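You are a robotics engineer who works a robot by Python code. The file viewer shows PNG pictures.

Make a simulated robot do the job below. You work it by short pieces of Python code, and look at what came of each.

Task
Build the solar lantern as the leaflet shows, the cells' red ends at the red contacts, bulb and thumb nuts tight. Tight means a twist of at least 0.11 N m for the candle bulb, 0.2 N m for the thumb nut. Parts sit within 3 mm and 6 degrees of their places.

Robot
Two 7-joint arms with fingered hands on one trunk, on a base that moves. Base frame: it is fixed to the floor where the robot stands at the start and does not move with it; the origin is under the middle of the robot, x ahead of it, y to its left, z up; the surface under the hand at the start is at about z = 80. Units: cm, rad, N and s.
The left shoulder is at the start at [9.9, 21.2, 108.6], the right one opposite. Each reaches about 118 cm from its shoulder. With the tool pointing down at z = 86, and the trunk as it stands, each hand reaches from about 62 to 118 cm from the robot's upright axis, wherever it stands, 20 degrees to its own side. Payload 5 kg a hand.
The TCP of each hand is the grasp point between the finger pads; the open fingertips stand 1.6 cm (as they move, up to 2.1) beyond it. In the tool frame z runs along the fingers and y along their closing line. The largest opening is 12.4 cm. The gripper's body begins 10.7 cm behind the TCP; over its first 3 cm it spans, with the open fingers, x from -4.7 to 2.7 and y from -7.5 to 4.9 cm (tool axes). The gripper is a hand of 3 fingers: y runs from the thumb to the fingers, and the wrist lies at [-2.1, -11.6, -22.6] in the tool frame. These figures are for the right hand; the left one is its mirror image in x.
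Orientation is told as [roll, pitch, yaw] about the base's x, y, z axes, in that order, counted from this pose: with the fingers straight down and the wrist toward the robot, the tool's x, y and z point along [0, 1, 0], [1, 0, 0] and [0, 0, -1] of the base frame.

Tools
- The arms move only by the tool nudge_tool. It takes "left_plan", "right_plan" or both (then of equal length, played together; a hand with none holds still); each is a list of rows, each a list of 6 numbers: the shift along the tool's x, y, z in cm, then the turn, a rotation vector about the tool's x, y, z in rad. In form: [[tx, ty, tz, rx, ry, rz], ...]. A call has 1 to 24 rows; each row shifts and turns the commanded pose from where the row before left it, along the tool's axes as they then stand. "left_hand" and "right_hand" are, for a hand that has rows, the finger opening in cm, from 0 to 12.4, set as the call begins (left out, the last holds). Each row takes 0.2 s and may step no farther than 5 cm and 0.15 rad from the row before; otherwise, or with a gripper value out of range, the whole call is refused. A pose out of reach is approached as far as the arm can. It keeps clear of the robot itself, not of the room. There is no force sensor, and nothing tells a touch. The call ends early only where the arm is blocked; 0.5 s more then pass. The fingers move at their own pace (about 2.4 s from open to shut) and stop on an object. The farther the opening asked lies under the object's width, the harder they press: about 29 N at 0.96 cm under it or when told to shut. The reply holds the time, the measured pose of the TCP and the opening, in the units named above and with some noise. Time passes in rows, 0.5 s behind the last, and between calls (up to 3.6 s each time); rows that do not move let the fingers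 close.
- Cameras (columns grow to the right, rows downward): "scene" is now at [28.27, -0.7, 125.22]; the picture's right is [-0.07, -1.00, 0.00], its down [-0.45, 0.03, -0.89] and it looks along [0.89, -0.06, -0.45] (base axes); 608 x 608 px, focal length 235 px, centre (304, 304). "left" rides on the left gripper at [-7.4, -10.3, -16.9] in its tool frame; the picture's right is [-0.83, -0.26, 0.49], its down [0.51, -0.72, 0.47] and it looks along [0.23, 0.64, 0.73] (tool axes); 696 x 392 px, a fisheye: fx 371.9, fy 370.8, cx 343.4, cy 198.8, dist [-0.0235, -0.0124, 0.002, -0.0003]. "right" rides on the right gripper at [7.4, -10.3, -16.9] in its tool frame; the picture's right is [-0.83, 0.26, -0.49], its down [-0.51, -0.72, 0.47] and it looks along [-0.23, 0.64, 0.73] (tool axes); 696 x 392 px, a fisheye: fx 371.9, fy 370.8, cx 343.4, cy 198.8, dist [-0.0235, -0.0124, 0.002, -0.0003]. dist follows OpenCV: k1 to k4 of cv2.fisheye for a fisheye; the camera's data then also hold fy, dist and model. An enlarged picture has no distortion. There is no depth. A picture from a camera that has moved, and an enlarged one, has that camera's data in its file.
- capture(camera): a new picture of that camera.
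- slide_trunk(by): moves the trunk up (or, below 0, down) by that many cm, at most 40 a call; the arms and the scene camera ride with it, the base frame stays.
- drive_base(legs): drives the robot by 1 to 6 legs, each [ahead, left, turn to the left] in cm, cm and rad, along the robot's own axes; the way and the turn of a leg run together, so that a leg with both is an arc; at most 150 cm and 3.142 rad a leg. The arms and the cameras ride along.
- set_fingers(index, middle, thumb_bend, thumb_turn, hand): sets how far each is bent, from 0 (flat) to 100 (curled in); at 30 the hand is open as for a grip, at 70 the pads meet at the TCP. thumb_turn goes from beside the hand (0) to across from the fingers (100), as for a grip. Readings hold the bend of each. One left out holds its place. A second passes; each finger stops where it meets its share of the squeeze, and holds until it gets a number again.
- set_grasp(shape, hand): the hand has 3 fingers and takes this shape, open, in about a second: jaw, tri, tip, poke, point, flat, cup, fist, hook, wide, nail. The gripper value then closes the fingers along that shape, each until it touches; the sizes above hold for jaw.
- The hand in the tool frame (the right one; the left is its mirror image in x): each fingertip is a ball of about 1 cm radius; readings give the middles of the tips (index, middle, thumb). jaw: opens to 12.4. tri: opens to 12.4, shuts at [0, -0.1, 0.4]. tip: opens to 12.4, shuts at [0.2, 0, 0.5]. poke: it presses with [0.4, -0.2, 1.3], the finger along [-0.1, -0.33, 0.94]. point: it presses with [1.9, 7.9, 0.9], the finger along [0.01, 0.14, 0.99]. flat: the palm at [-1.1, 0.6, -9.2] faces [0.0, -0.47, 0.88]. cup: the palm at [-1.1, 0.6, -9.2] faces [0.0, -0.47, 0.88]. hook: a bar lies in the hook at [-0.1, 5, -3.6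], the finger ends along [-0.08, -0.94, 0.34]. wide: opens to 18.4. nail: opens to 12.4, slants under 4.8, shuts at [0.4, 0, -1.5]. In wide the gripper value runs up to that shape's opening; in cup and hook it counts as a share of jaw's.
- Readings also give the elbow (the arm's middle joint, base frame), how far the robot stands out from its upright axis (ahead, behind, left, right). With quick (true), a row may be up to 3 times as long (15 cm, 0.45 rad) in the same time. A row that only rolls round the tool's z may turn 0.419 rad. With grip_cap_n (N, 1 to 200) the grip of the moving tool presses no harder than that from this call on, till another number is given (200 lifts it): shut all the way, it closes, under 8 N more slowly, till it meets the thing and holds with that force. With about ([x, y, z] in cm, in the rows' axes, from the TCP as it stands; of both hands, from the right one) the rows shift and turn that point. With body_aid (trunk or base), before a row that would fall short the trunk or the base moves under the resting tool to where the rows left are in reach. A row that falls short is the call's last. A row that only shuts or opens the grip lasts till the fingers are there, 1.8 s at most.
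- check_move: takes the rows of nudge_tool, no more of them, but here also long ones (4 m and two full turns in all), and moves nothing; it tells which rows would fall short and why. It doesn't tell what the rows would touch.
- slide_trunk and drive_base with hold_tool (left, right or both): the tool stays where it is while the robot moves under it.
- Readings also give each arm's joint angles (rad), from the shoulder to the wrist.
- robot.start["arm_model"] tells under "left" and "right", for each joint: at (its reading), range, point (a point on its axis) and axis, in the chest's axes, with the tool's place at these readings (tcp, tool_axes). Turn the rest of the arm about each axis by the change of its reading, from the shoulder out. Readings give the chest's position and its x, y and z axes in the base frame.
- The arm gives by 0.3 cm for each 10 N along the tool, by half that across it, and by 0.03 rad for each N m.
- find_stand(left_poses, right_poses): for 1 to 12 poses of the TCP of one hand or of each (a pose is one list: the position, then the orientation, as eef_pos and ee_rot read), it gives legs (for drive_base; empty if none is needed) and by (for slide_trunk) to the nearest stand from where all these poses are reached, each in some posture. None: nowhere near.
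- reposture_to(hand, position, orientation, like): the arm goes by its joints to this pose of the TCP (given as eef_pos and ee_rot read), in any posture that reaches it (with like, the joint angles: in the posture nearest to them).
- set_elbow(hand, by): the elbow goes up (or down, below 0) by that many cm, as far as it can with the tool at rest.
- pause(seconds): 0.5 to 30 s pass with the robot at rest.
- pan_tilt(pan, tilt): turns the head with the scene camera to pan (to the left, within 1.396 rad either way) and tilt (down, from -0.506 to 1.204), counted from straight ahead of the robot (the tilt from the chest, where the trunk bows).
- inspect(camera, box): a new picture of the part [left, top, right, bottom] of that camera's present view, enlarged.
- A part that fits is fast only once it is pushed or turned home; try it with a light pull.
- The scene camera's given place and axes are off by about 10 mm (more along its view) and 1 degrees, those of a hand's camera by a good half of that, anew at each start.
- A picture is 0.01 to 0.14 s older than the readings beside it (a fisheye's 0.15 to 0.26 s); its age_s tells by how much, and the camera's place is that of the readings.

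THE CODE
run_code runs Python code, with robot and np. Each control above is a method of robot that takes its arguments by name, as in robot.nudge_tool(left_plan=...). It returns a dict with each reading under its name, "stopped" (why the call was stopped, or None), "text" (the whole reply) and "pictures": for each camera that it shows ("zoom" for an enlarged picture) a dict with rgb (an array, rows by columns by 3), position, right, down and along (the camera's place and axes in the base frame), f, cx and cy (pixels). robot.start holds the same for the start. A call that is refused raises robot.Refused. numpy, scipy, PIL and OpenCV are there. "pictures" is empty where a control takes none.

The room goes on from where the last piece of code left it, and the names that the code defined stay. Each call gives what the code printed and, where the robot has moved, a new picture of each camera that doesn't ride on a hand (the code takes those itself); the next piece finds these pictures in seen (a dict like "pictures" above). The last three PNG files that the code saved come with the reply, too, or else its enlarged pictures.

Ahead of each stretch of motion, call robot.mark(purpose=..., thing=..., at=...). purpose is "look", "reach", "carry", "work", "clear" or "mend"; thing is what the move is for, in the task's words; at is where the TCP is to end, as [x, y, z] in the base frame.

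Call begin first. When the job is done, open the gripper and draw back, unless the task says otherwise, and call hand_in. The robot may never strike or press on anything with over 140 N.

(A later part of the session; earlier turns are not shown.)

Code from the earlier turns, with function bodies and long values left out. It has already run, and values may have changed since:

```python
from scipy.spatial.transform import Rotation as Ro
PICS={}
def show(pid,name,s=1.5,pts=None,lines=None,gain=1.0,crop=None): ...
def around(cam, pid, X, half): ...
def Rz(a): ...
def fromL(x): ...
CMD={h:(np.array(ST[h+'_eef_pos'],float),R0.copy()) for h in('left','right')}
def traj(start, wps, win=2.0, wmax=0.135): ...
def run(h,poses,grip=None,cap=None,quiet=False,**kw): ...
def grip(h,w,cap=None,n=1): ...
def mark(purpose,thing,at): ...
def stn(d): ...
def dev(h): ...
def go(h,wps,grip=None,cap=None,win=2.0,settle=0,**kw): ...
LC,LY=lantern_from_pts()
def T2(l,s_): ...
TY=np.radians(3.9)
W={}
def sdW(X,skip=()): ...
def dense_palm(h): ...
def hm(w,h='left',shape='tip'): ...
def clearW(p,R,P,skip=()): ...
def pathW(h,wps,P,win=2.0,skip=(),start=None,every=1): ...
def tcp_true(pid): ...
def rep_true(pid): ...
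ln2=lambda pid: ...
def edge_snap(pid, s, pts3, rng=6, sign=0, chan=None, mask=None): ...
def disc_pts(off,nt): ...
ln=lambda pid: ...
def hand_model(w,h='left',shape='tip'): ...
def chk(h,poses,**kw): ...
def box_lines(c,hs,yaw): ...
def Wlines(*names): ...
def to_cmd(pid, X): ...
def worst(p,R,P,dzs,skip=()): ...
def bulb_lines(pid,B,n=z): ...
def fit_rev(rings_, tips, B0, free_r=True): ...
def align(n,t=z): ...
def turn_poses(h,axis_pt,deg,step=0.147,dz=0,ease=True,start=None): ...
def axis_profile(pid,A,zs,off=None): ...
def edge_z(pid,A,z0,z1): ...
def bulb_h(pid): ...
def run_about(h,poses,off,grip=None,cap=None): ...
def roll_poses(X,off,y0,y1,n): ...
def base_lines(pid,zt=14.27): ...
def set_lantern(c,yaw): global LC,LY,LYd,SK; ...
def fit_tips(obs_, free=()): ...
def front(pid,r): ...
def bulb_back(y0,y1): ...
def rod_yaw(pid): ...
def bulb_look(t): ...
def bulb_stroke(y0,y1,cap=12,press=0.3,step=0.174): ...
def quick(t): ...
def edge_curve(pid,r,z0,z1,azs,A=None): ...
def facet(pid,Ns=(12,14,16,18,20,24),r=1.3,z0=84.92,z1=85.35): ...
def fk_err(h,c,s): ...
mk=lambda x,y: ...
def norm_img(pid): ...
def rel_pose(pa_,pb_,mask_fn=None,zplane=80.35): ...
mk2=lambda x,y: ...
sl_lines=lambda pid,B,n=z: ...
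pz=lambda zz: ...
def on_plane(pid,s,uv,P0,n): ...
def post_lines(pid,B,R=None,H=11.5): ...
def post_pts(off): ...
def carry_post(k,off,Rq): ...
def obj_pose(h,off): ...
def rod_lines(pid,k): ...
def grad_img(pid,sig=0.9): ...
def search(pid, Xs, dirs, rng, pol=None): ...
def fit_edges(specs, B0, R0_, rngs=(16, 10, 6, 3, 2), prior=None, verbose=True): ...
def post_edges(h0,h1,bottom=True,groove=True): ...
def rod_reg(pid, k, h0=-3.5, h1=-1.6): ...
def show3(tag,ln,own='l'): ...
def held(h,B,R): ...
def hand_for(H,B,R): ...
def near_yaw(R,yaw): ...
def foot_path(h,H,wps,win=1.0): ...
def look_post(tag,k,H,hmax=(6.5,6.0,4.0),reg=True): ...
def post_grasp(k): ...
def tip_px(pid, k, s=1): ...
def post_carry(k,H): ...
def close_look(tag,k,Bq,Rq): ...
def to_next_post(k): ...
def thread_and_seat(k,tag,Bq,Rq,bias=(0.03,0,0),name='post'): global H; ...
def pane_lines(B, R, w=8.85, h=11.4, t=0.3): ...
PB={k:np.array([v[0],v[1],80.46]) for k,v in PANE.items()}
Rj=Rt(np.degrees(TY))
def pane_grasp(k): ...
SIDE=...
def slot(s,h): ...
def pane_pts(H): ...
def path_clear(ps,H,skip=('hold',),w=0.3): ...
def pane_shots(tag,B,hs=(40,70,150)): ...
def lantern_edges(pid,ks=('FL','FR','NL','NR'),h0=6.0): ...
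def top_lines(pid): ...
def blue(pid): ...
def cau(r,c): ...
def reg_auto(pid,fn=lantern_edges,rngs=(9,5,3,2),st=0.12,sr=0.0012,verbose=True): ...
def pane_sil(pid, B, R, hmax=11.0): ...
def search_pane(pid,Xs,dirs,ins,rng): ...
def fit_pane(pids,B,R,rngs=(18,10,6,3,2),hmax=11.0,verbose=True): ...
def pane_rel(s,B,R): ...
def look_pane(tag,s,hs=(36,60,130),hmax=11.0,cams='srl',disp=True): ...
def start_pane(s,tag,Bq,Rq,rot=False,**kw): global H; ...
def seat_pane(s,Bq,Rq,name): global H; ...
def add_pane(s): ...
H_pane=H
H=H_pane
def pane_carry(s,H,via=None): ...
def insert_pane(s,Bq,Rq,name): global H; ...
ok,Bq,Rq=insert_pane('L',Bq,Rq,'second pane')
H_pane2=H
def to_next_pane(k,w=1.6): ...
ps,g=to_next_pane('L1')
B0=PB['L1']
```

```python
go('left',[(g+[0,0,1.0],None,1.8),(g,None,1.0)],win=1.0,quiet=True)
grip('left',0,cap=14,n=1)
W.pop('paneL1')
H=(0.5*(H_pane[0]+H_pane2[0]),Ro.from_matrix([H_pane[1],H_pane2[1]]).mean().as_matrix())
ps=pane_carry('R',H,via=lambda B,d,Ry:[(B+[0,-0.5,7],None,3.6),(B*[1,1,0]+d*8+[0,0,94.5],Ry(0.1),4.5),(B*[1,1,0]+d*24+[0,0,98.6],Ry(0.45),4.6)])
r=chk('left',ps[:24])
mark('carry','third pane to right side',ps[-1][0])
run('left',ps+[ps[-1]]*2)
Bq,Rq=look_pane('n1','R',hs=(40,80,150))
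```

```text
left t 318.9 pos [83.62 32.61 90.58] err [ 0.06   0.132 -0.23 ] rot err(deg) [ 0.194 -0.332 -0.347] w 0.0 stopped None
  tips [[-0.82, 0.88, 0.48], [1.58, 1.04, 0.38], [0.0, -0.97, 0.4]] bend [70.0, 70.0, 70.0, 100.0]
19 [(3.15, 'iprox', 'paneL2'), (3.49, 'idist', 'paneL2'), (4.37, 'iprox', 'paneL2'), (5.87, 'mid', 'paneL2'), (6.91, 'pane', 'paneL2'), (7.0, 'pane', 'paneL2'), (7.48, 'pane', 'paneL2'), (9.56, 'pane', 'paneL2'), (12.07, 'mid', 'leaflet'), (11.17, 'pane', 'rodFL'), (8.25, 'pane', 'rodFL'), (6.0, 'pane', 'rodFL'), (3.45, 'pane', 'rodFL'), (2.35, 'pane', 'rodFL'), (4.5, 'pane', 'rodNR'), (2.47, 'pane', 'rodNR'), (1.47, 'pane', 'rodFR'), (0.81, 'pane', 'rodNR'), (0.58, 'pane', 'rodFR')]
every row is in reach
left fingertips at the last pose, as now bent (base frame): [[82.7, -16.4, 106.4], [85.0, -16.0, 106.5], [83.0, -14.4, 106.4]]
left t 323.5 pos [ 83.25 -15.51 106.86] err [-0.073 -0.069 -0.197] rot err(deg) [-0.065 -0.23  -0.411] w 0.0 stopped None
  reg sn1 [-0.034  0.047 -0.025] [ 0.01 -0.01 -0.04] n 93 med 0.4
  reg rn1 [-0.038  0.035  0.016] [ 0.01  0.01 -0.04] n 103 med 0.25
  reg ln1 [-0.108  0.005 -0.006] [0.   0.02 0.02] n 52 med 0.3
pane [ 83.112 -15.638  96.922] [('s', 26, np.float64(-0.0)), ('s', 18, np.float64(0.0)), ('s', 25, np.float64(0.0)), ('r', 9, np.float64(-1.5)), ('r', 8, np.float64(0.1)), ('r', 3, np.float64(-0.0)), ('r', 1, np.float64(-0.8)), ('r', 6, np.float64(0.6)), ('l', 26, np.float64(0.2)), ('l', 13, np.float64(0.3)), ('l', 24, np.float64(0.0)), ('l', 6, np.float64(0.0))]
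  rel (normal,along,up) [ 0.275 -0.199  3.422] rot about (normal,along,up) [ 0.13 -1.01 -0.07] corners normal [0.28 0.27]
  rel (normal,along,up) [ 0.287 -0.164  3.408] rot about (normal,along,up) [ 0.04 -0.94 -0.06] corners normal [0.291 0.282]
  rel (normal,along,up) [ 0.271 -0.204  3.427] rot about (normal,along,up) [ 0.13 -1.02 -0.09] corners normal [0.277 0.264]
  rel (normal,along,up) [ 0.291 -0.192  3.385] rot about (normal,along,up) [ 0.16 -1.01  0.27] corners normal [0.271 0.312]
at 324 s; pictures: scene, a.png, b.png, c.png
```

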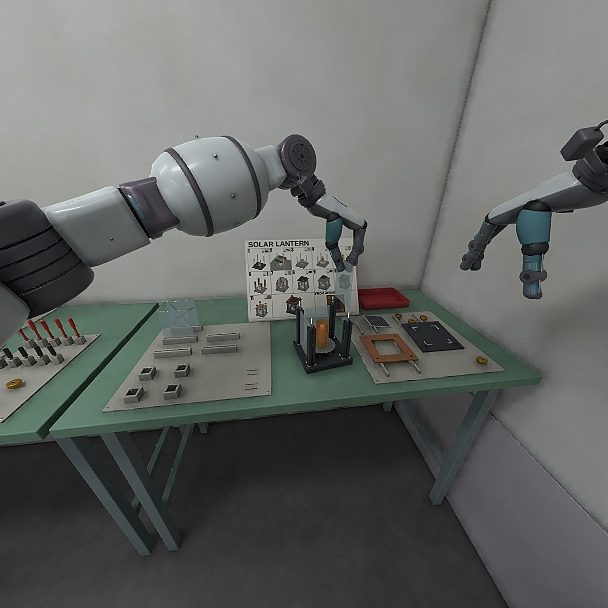

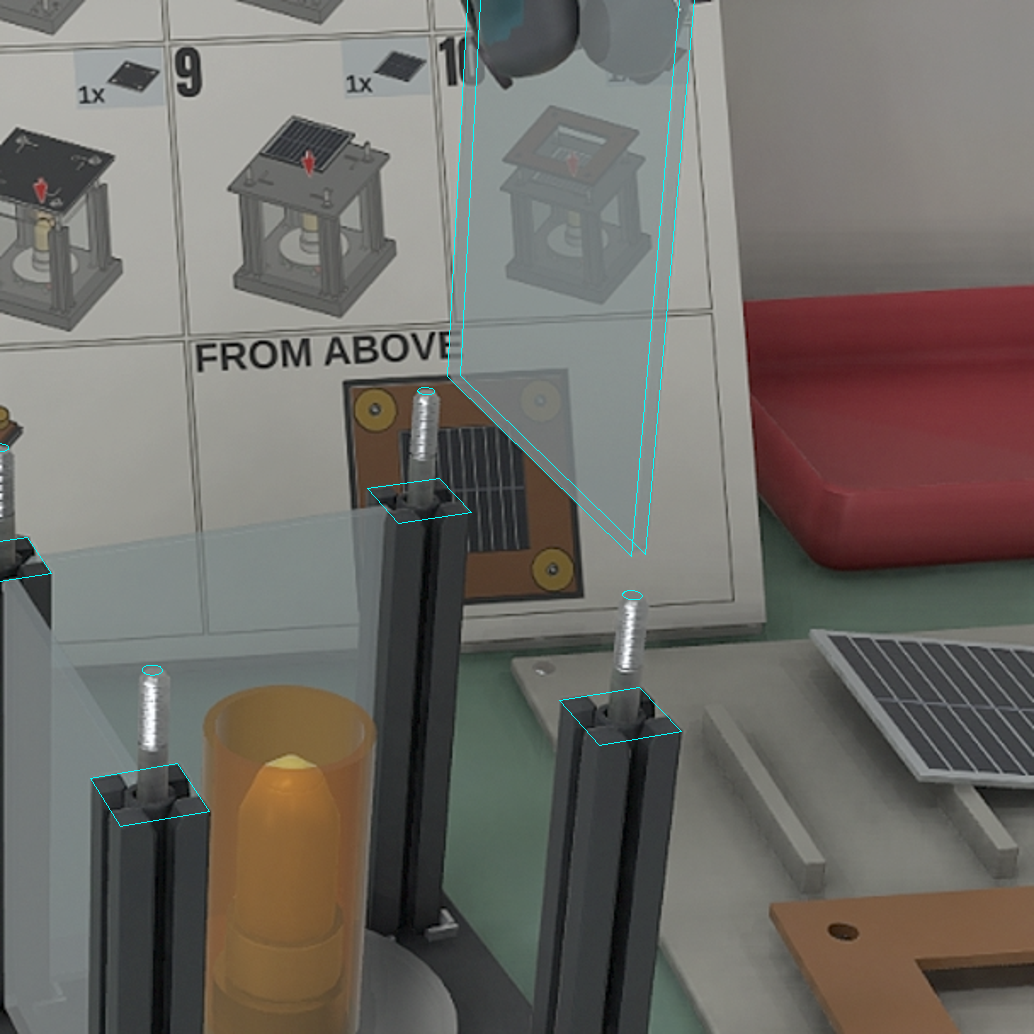

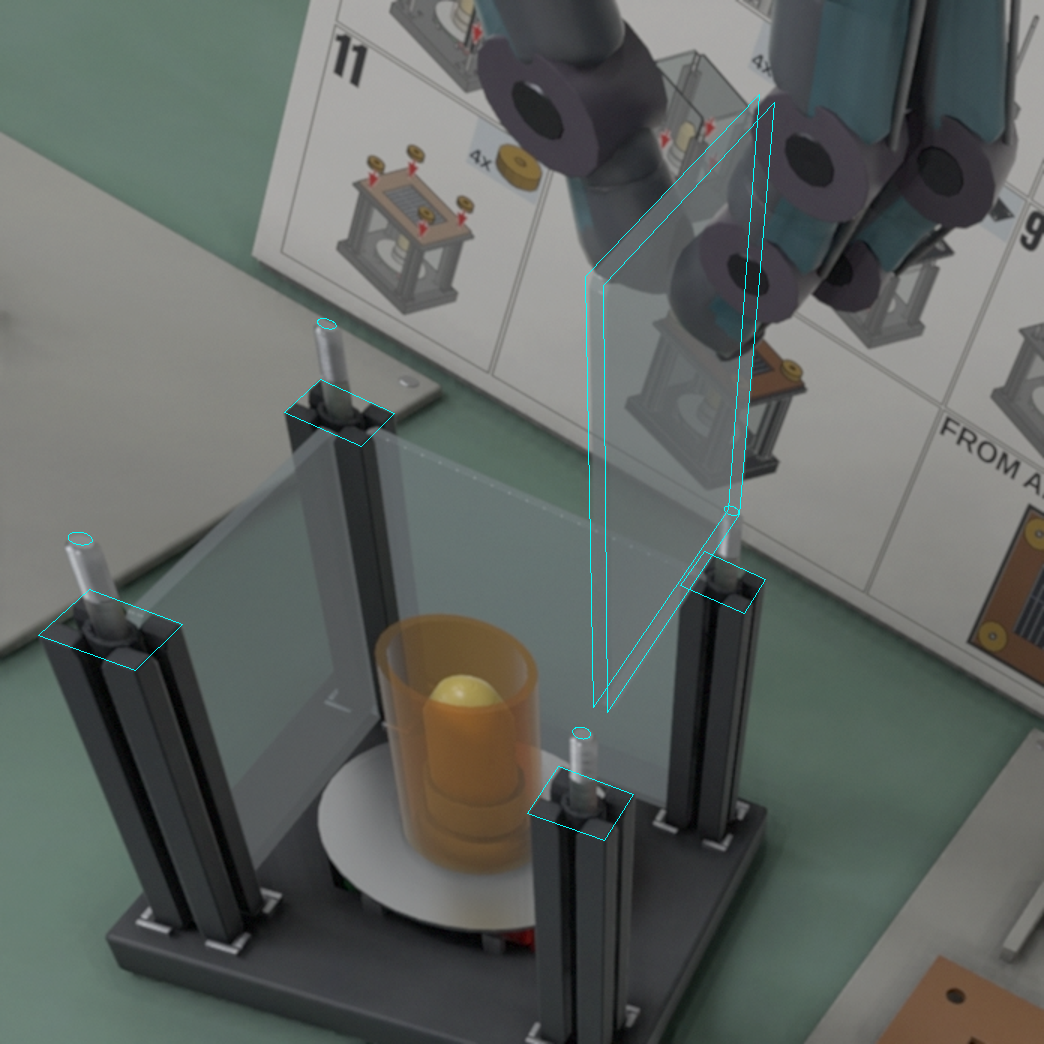

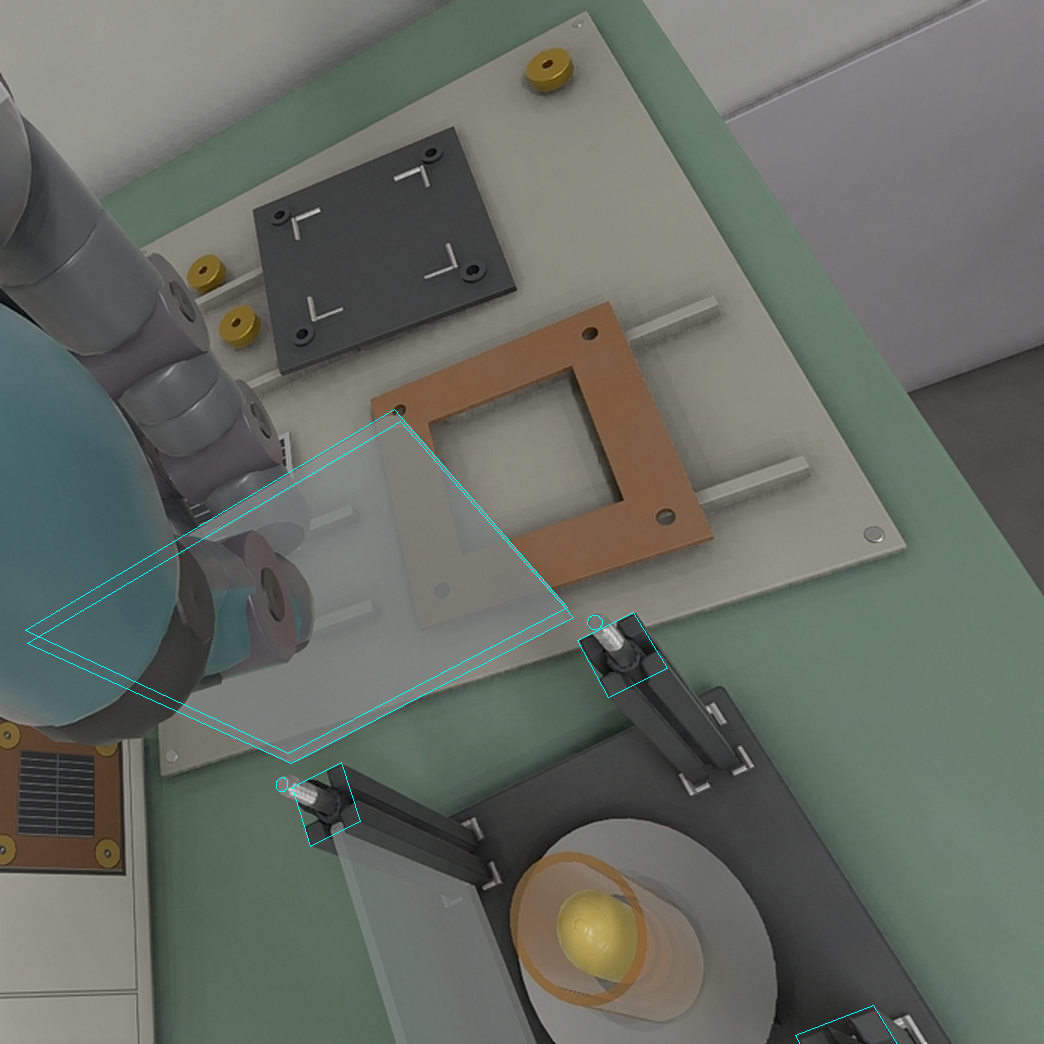

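```python
around('left','lx_roof',[87.8,-47.2,81.9],50); around('left','lx_frame',[82.4,-30.4,81.9],65); around('left','lx_nut4',[75.2,-54.9,81.5],25); around('left','lx_nut23',[98,-48,81.5],25)
print(stn(PICS['lx_roof']),stn(PICS['ln1']))
ok,Bq,Rq=insert_pane('R',Bq,Rq,'third pane')
```

```text
('left', np.float64(73.56), np.float64(-6.09), np.float64(123.23)) ('left', np.float64(73.56), np.float64(-6.09), np.float64(123.23))
  dev left [ 83.403 -15.232 103.835] off [-0.113  0.063 -0.2  ] [-0.009 -0.199  0.101]
  reg sn1 [-0.032  0.033 -0.012] [ 0.01  0.01 -0.03] n 68 med 0.25
  reg rn1 [-0.038  0.02  -0.019] [ 0.01  0.02 -0.05] n 80 med 0.25
  reg ln1 [-0.021 -0.022 -0.04 ] [-0.01  0.01 -0.05] n 53 med 0.28
pane [ 83.275 -15.242  93.764] [('s', 22, np.float64(-0.0)), ('s', 17, np.float64(-0.0)), ('s', 24, np.float64(-0.0)), ('r', 5, np.float64(-1.0)), ('r', 5, np.float64(1.3)), ('r', 2, np.float64(0.3)), ('r', 6, np.float64(0.2)), ('l', 23, np.float64(-0.0)), ('l', 8, np.float64(0.0)), ('l', 24, np.float64(-0.3)), ('l', 6, np.float64(-0.0))]
  rel (normal,along,up) [-0.07   0.054  0.264] rot about (normal,along,up) [-0.04  0.11  0.4 ] corners normal [-0.101 -0.04 ]
  rel (normal,along,up) [-0.028  0.131  0.217] rot about (normal,along,up) [ 0.28 -0.14  0.47] corners normal [-0.064  0.008]
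  rel (normal,along,up) [-0.075  0.051  0.269] rot about (normal,along,up) [-0.03  0.12  0.39] corners normal [-0.105 -0.045]
  rel (normal,along,up) [-0.052  0.061  0.269] rot about (normal,along,up) [0.03 0.04 0.38] corners normal [-0.081 -0.023]
  rel (normal,along,up) [-0.07   0.054  0.264] rot about (normal,along,up) [-0.04  0.11  0.4 ] corners normal [-0.101 -0.04 ]
  dev left [ 83.433 -15.221 102.905] off [-0.048  0.155 -0.166] [-0.093 -0.182  0.133]
  reg sn1 [-0.027  0.028 -0.014] [ 0.01  0.01 -0.02] n 67 med 0.27
  reg rn1 [-0.04   0.018  0.002] [ 0.01  0.01 -0.06] n 80 med 0.22
  reg ln1 [-0.108 -0.076 -0.054] [-0.02  0.02 -0.04] n 50 med 0.33
pane [ 83.22  -15.296  92.808] [('s', 19, np.float64(-0.2)), ('s', 13, np.float64(0.2)), ('s', 20, np.float64(-0.0)), ('r', 2, np.float64(-1.8)), ('r', 4, np.float64(0.9)), ('r', 2, np.float64(-0.4)), ('r', 6, np.float64(-0.1)), ('l', 21, np.float64(0.2)), ('l', 7, np.float64(0.0)), ('l', 25, np.float64(-0.3)), ('l', 6, np.float64(0.0))]
  rel (normal,along,up) [-0.031 -0.013 -0.692] rot about (normal,along,up) [-0.09  0.04  0.09] corners normal [-0.039 -0.024]
  rel (normal,along,up) [ 0.006  0.077 -0.737] rot about (normal,along,up) [ 0.19 -0.16  0.18] corners normal [-0.007  0.02 ]
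  rel (normal,along,up) [-0.04  -0.019 -0.672] rot about (normal,along,up) [-0.09  0.01  0.14] corners normal [-0.051 -0.03 ]
  rel (normal,along,up) [-0.002 -0.008 -0.703] rot about (normal,along,up) [-0.06 -0.08  0.19] corners normal [-0.017  0.013]
  rel (normal,along,up) [-0.031 -0.013 -0.692] rot about (normal,along,up) [-0.09  0.04  0.09] corners normal [-0.039 -0.024]
[('tdist', (0.93, 'sleeveL')), ('ttip', (1.0, 'sleeveL')), ('mid', (1.36, 'pFR'))] [('ttip', (0.19, 'sleeveL')), ('tdist', (0.29, 'sleeveL')), ('mid', (1.7, 'pFR'))]
left t 329.4 pos [ 83.37 -15.29  92.05] err [-0.112  0.111 -0.093] rot err(deg) [ 0.026 -0.092 -0.283] w 0.0 stopped None
  dev left [ 83.398 -15.352  92.17 ] off [-0.084  0.048  0.027] [-0.064 -0.001 -0.284]
at 329 s; pictures: scene, a.png, b.png, c.png
```

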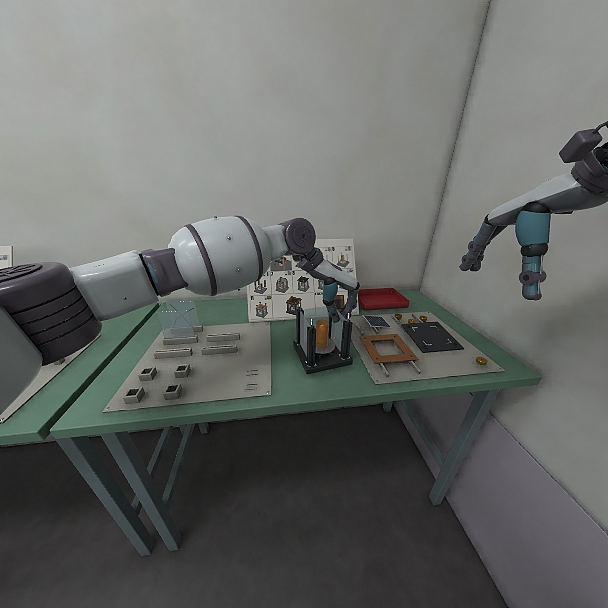

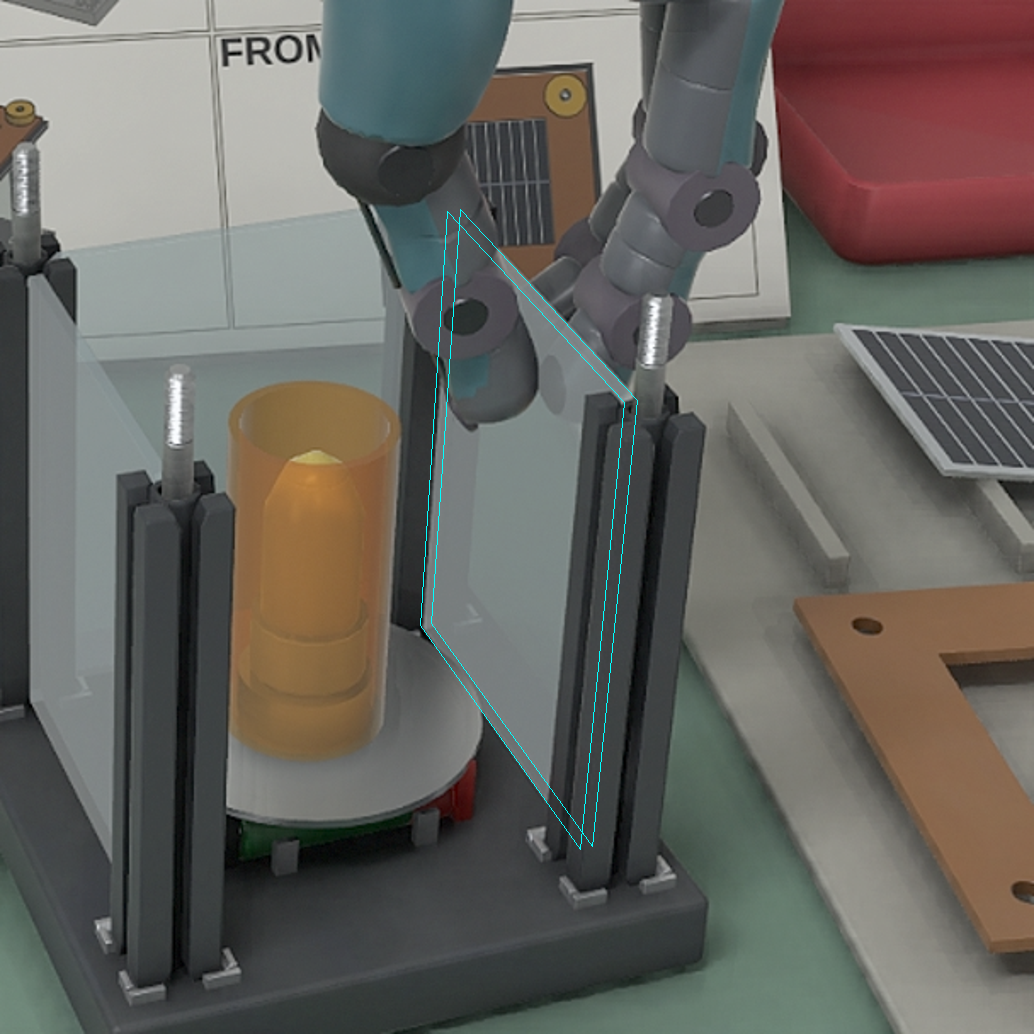

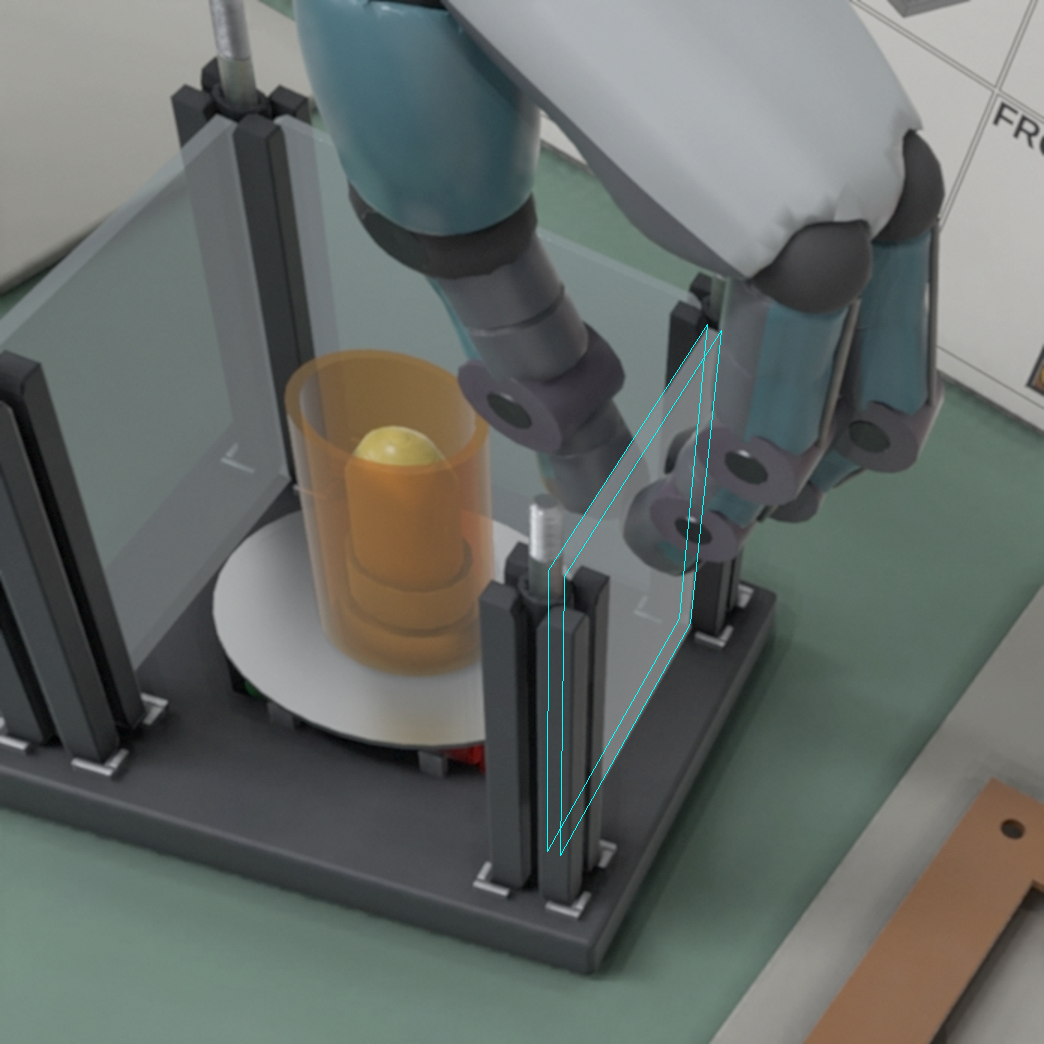

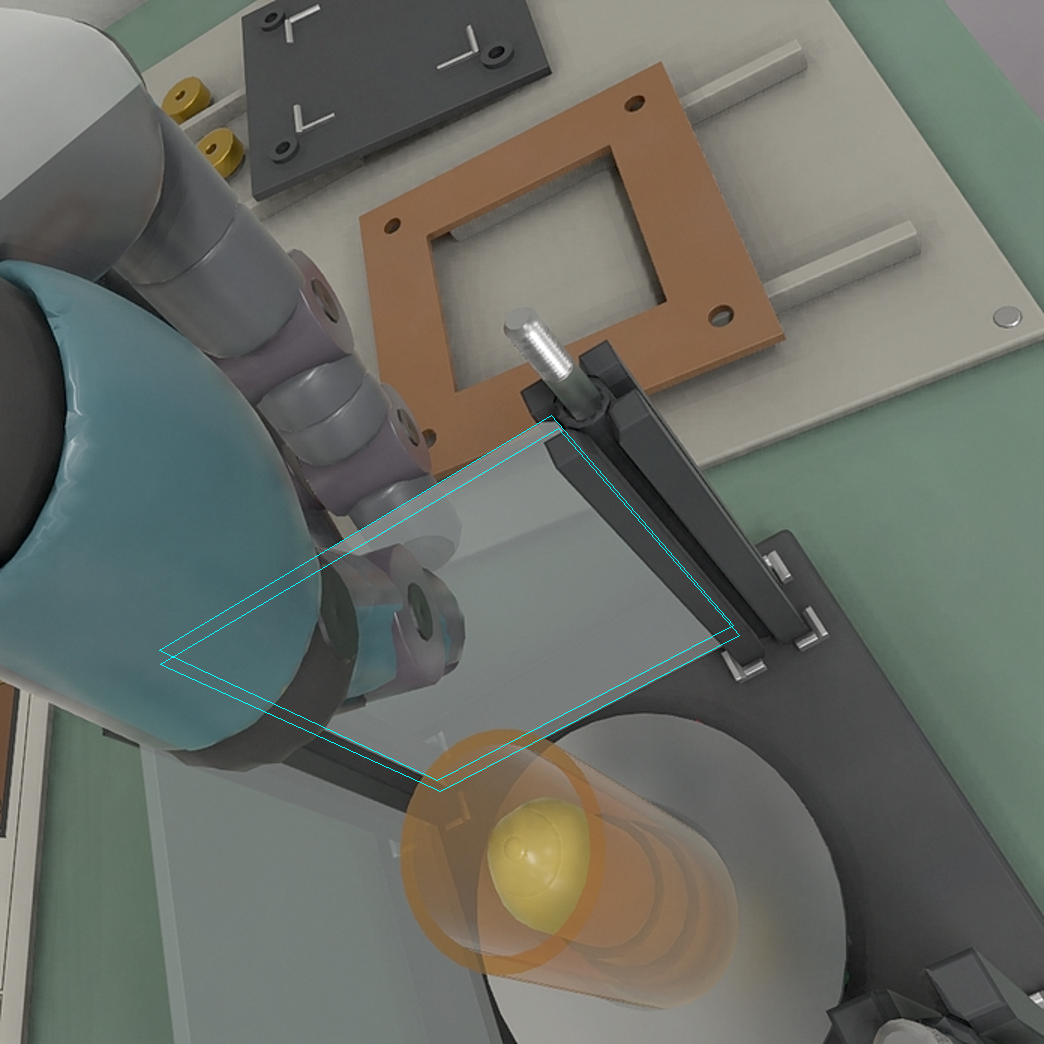

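```python
around('left','ly_roof',[87.8,-47.2,81.9],55); around('left','ly_frame',[82.4,-30.4,81.9],80)
add_pane('R'); H_pane3=H
ps,g=to_next_pane('L2',1.5)
mark('clear','third pane',CMD['left'][0]+[0,0,8])
run('left',[CMD['left']],grip=1.5,quiet=True)
mark('reach','fourth pane',g)
run('left',ps); B0=PB['L2']
around('scene','sL',fromL([0,0,7]),42); show('sL','b.png',s=1.7,gain=1.4,lines=top_lines('sL')+pane_lines(*slot('R',0)))
around('scene','sg5',B0+[0,0,7],36); show('sg5','a.png',s=1.7,lines=pane_lines(B0,Rz(TY)))
around('left','lg5',B0+[0,0,7],150); show('lg5','c.png',s=1.5,lines=pane_lines(B0,Rz(TY)))
```

```text
18 [0.4, 0.41, 2.06, 2.28, 3.59, 2.36, 2.05, 3.69, 7.0, 7.37, 7.02, 8.12, 8.43, 5.83, 4.76, 3.6, 2.41, 2.04]
left t 334.8 pos [90.03 32.98 94.68] err [ 0.03   0.072 -0.33 ] rot err(deg) [ 0.118 -0.049 -0.118] w 1.49 stopped None
at 335 s; pictures: scene, b.png, a.png, c.png
```

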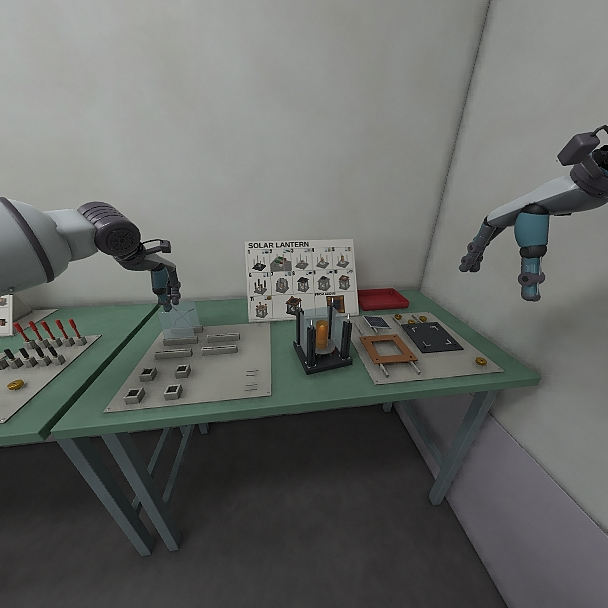

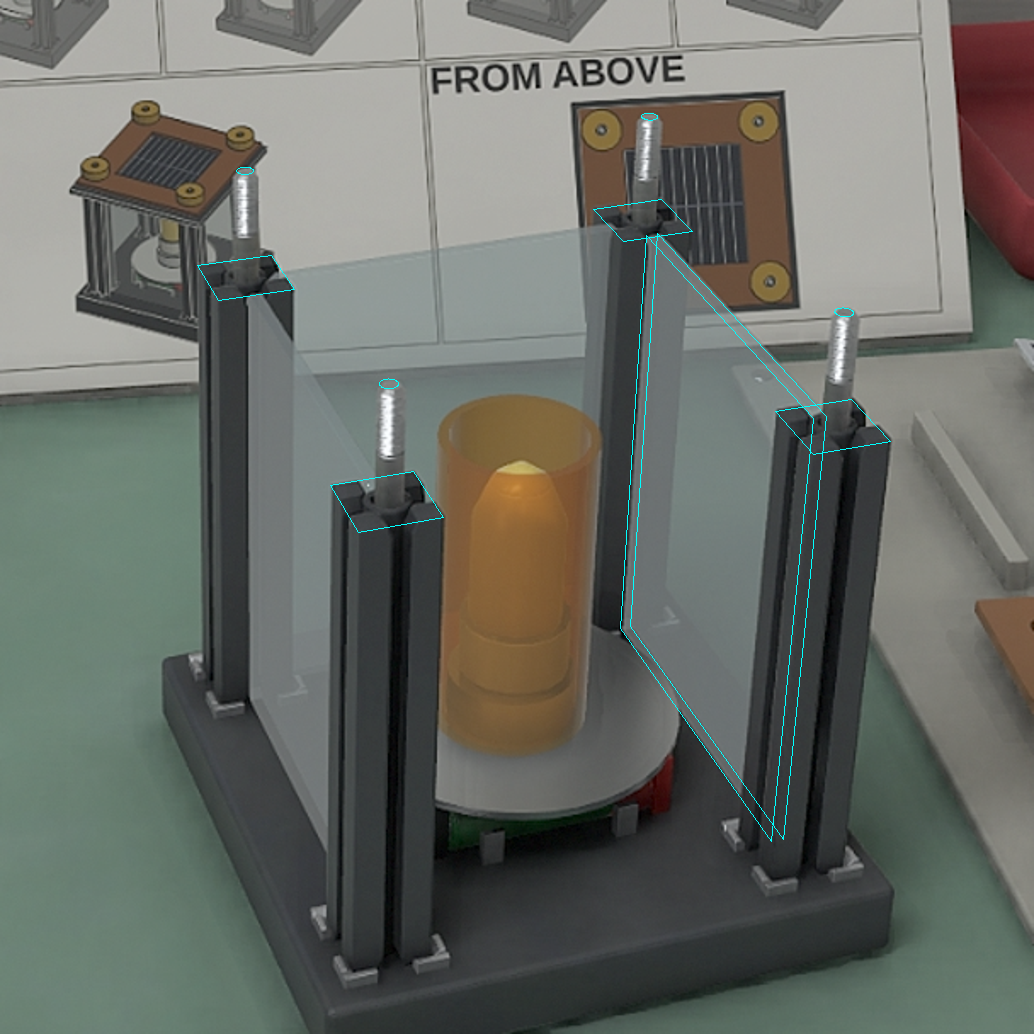

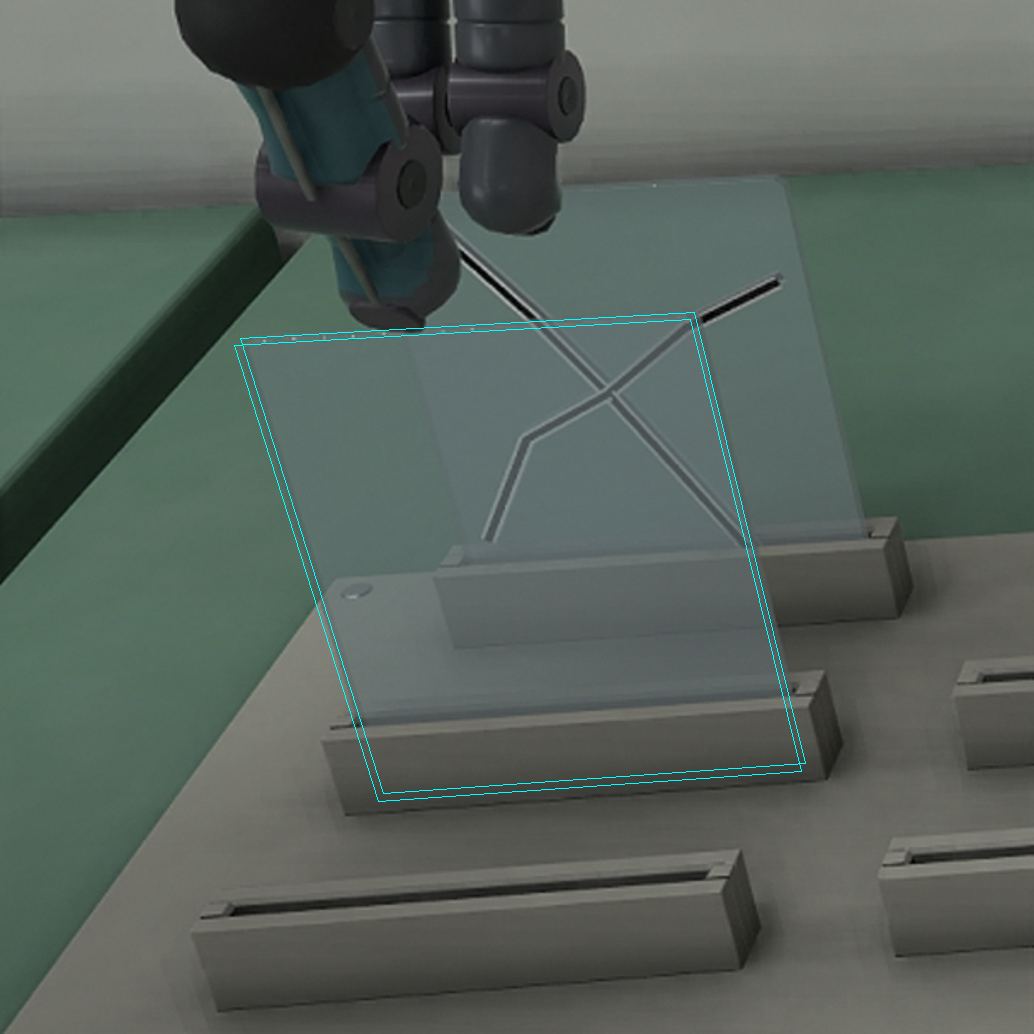

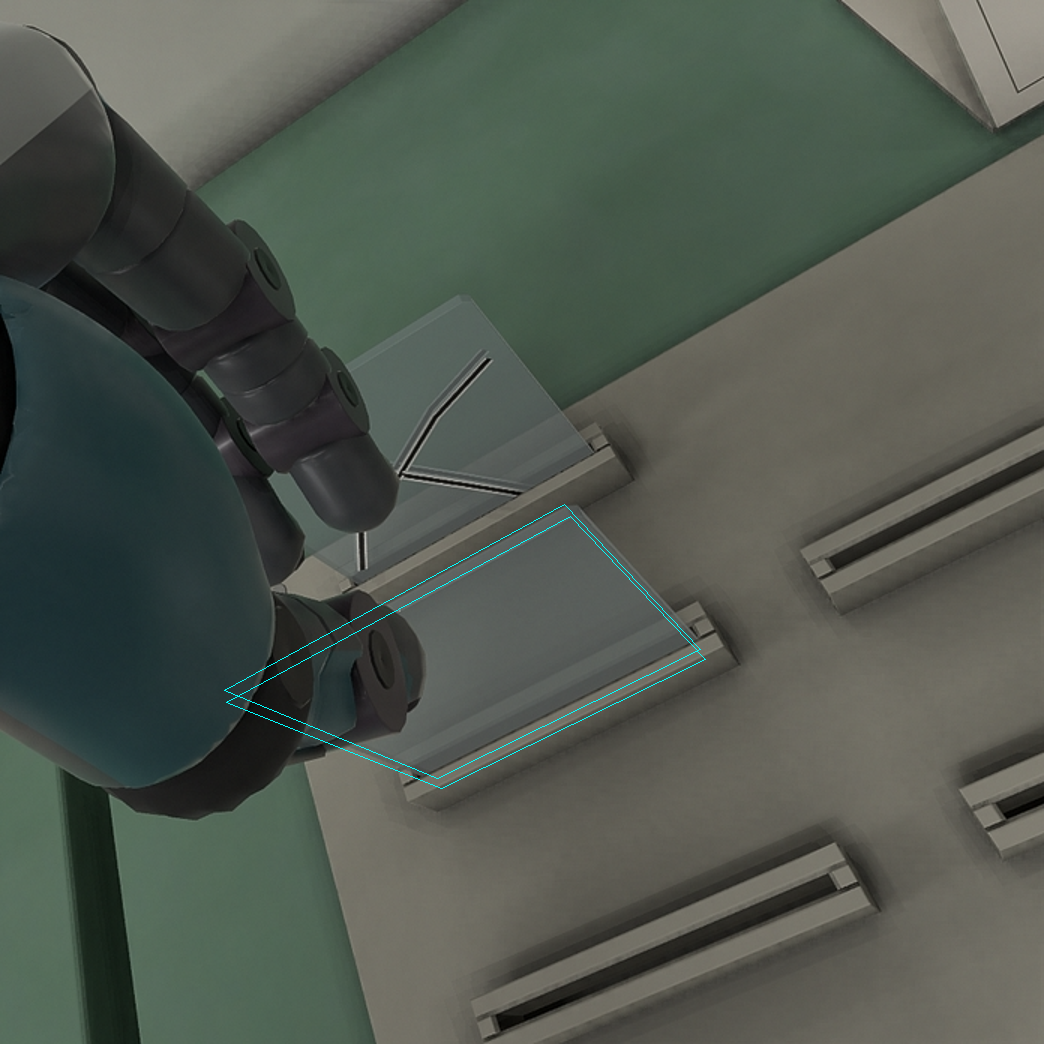

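```python
go('left',[(g+[0,0,1.0],None,1.8),(g,None,1.0)],win=1.0,quiet=True)
grip('left',0,cap=14,n=1)
W.pop('paneL2')
H=(np.mean([h[0] for h in(H_pane,H_pane2,H_pane3)],0)+[-0.08,0,0],Ro.from_matrix([H_pane[1],H_pane2[1],H_pane3[1]]).mean().as_matrix())
ps=pane_carry('N',H,via=lambda B,d,Ry:[(B+[0,-0.5,7],None,3.6),(B*[1,1,0]+d*8+[0,0,94.5],Ry(0.2),4.5),(B*[1,1,0]+d*24+[0,0,98.6],Ry(0.6),4.6)])
mark('carry','fourth pane to near side',ps[-1][0])
run('left',ps+[ps[-1]]*2)
Bq,Rq=look_pane('n1','N',hs=(46,85,150))
```

```text
left t 337.3 pos [90.1  32.91 90.79] err [ 0.1    0.002 -0.02 ] rot err(deg) [ 0.118 -0.049 -0.118] w 0.07 stopped None
  tips [[-0.81, 0.84, 0.48], [1.63, 0.97, 0.35], [0.08, -0.93, 0.3]] bend [70.0, 70.0, 70.0, 100.0]
19 [(3.15, 'iprox', 'paneL3'), (3.47, 'iprox', 'paneL3'), (4.26, 'iprox', 'paneL3'), (5.7, 'itip', 'paneL3'), (7.48, 'pane', 'paneL3'), (8.75, 'pane', 'paneL3'), (10.45, 'pane', 'paneL3'), (10.76, 'iprox', 'leaflet'), (10.73, 'iprox', 'leaflet'), (11.82, 'pane', 'rodFL'), (8.31, 'pane', 'rodFL'), (5.52, 'pane', 'rodFL'), (4.71, 'pane', 'rodFL'), (4.34, 'pane', 'rodNL'), (3.0, 'pane', 'rodNL'), (2.08, 'pane', 'rodNL'), (1.43, 'pane', 'rodNL'), (0.8, 'pane', 'rodNR'), (0.58, 'pane', 'rodNR')]
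left t 341.6 pos [ 77.13 -11.28 107.01] err [-0.152  0.159 -0.051] rot err(deg) [-0.184  0.04  -0.24 ] w 0.03 stopped None
  reg sn1 [-0.014  0.036 -0.023] [ 0.01  0.   -0.04] n 105 med 0.24
  reg rn1 [ 0.019  0.073 -0.031] [ 0.    0.01 -0.03] n 109 med 0.25
  reg ln1 [-0.113 -0.039 -0.145] [-0.01  0.03 -0.02] n 91 med 0.3
pane [ 77.238 -11.495  96.833] [('s', 23, np.float64(-0.0)), ('s', 23, np.float64(-0.0)), ('s', 20, np.float64(-0.0)), ('r', 11, np.float64(-0.3)), ('r', 26, np.float64(0.1)), ('r', 23, np.float64(0.0)), ('r', 6, np.float64(0.1)), ('r', 1, np.float64(0.7)), ('l', 7, np.float64(0.5)), ('l', 8, np.float64(-0.5)), ('l', 18, np.float64(-0.0)), ('l', 6, np.float64(-0.0))]
  rel (normal,along,up) [0.079 0.144 3.333] rot about (normal,along,up) [-1.1  -0.63 -1.12] corners normal [ 0.166 -0.008]
  rel (normal,along,up) [0.066 0.153 3.345] rot about (normal,along,up) [-1.05 -0.59 -1.13] corners normal [ 0.153 -0.021]
  rel (normal,along,up) [0.09  0.143 3.328] rot about (normal,along,up) [-1.03 -0.61 -1.15] corners normal [0.179 0.002]
  rel (normal,along,up) [0.08  0.138 3.323] rot about (normal,along,up) [-1.22 -0.59 -1.17] corners normal [ 0.17 -0.01]
at 342 s; pictures: scene, a.png, b.png, c.png
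```

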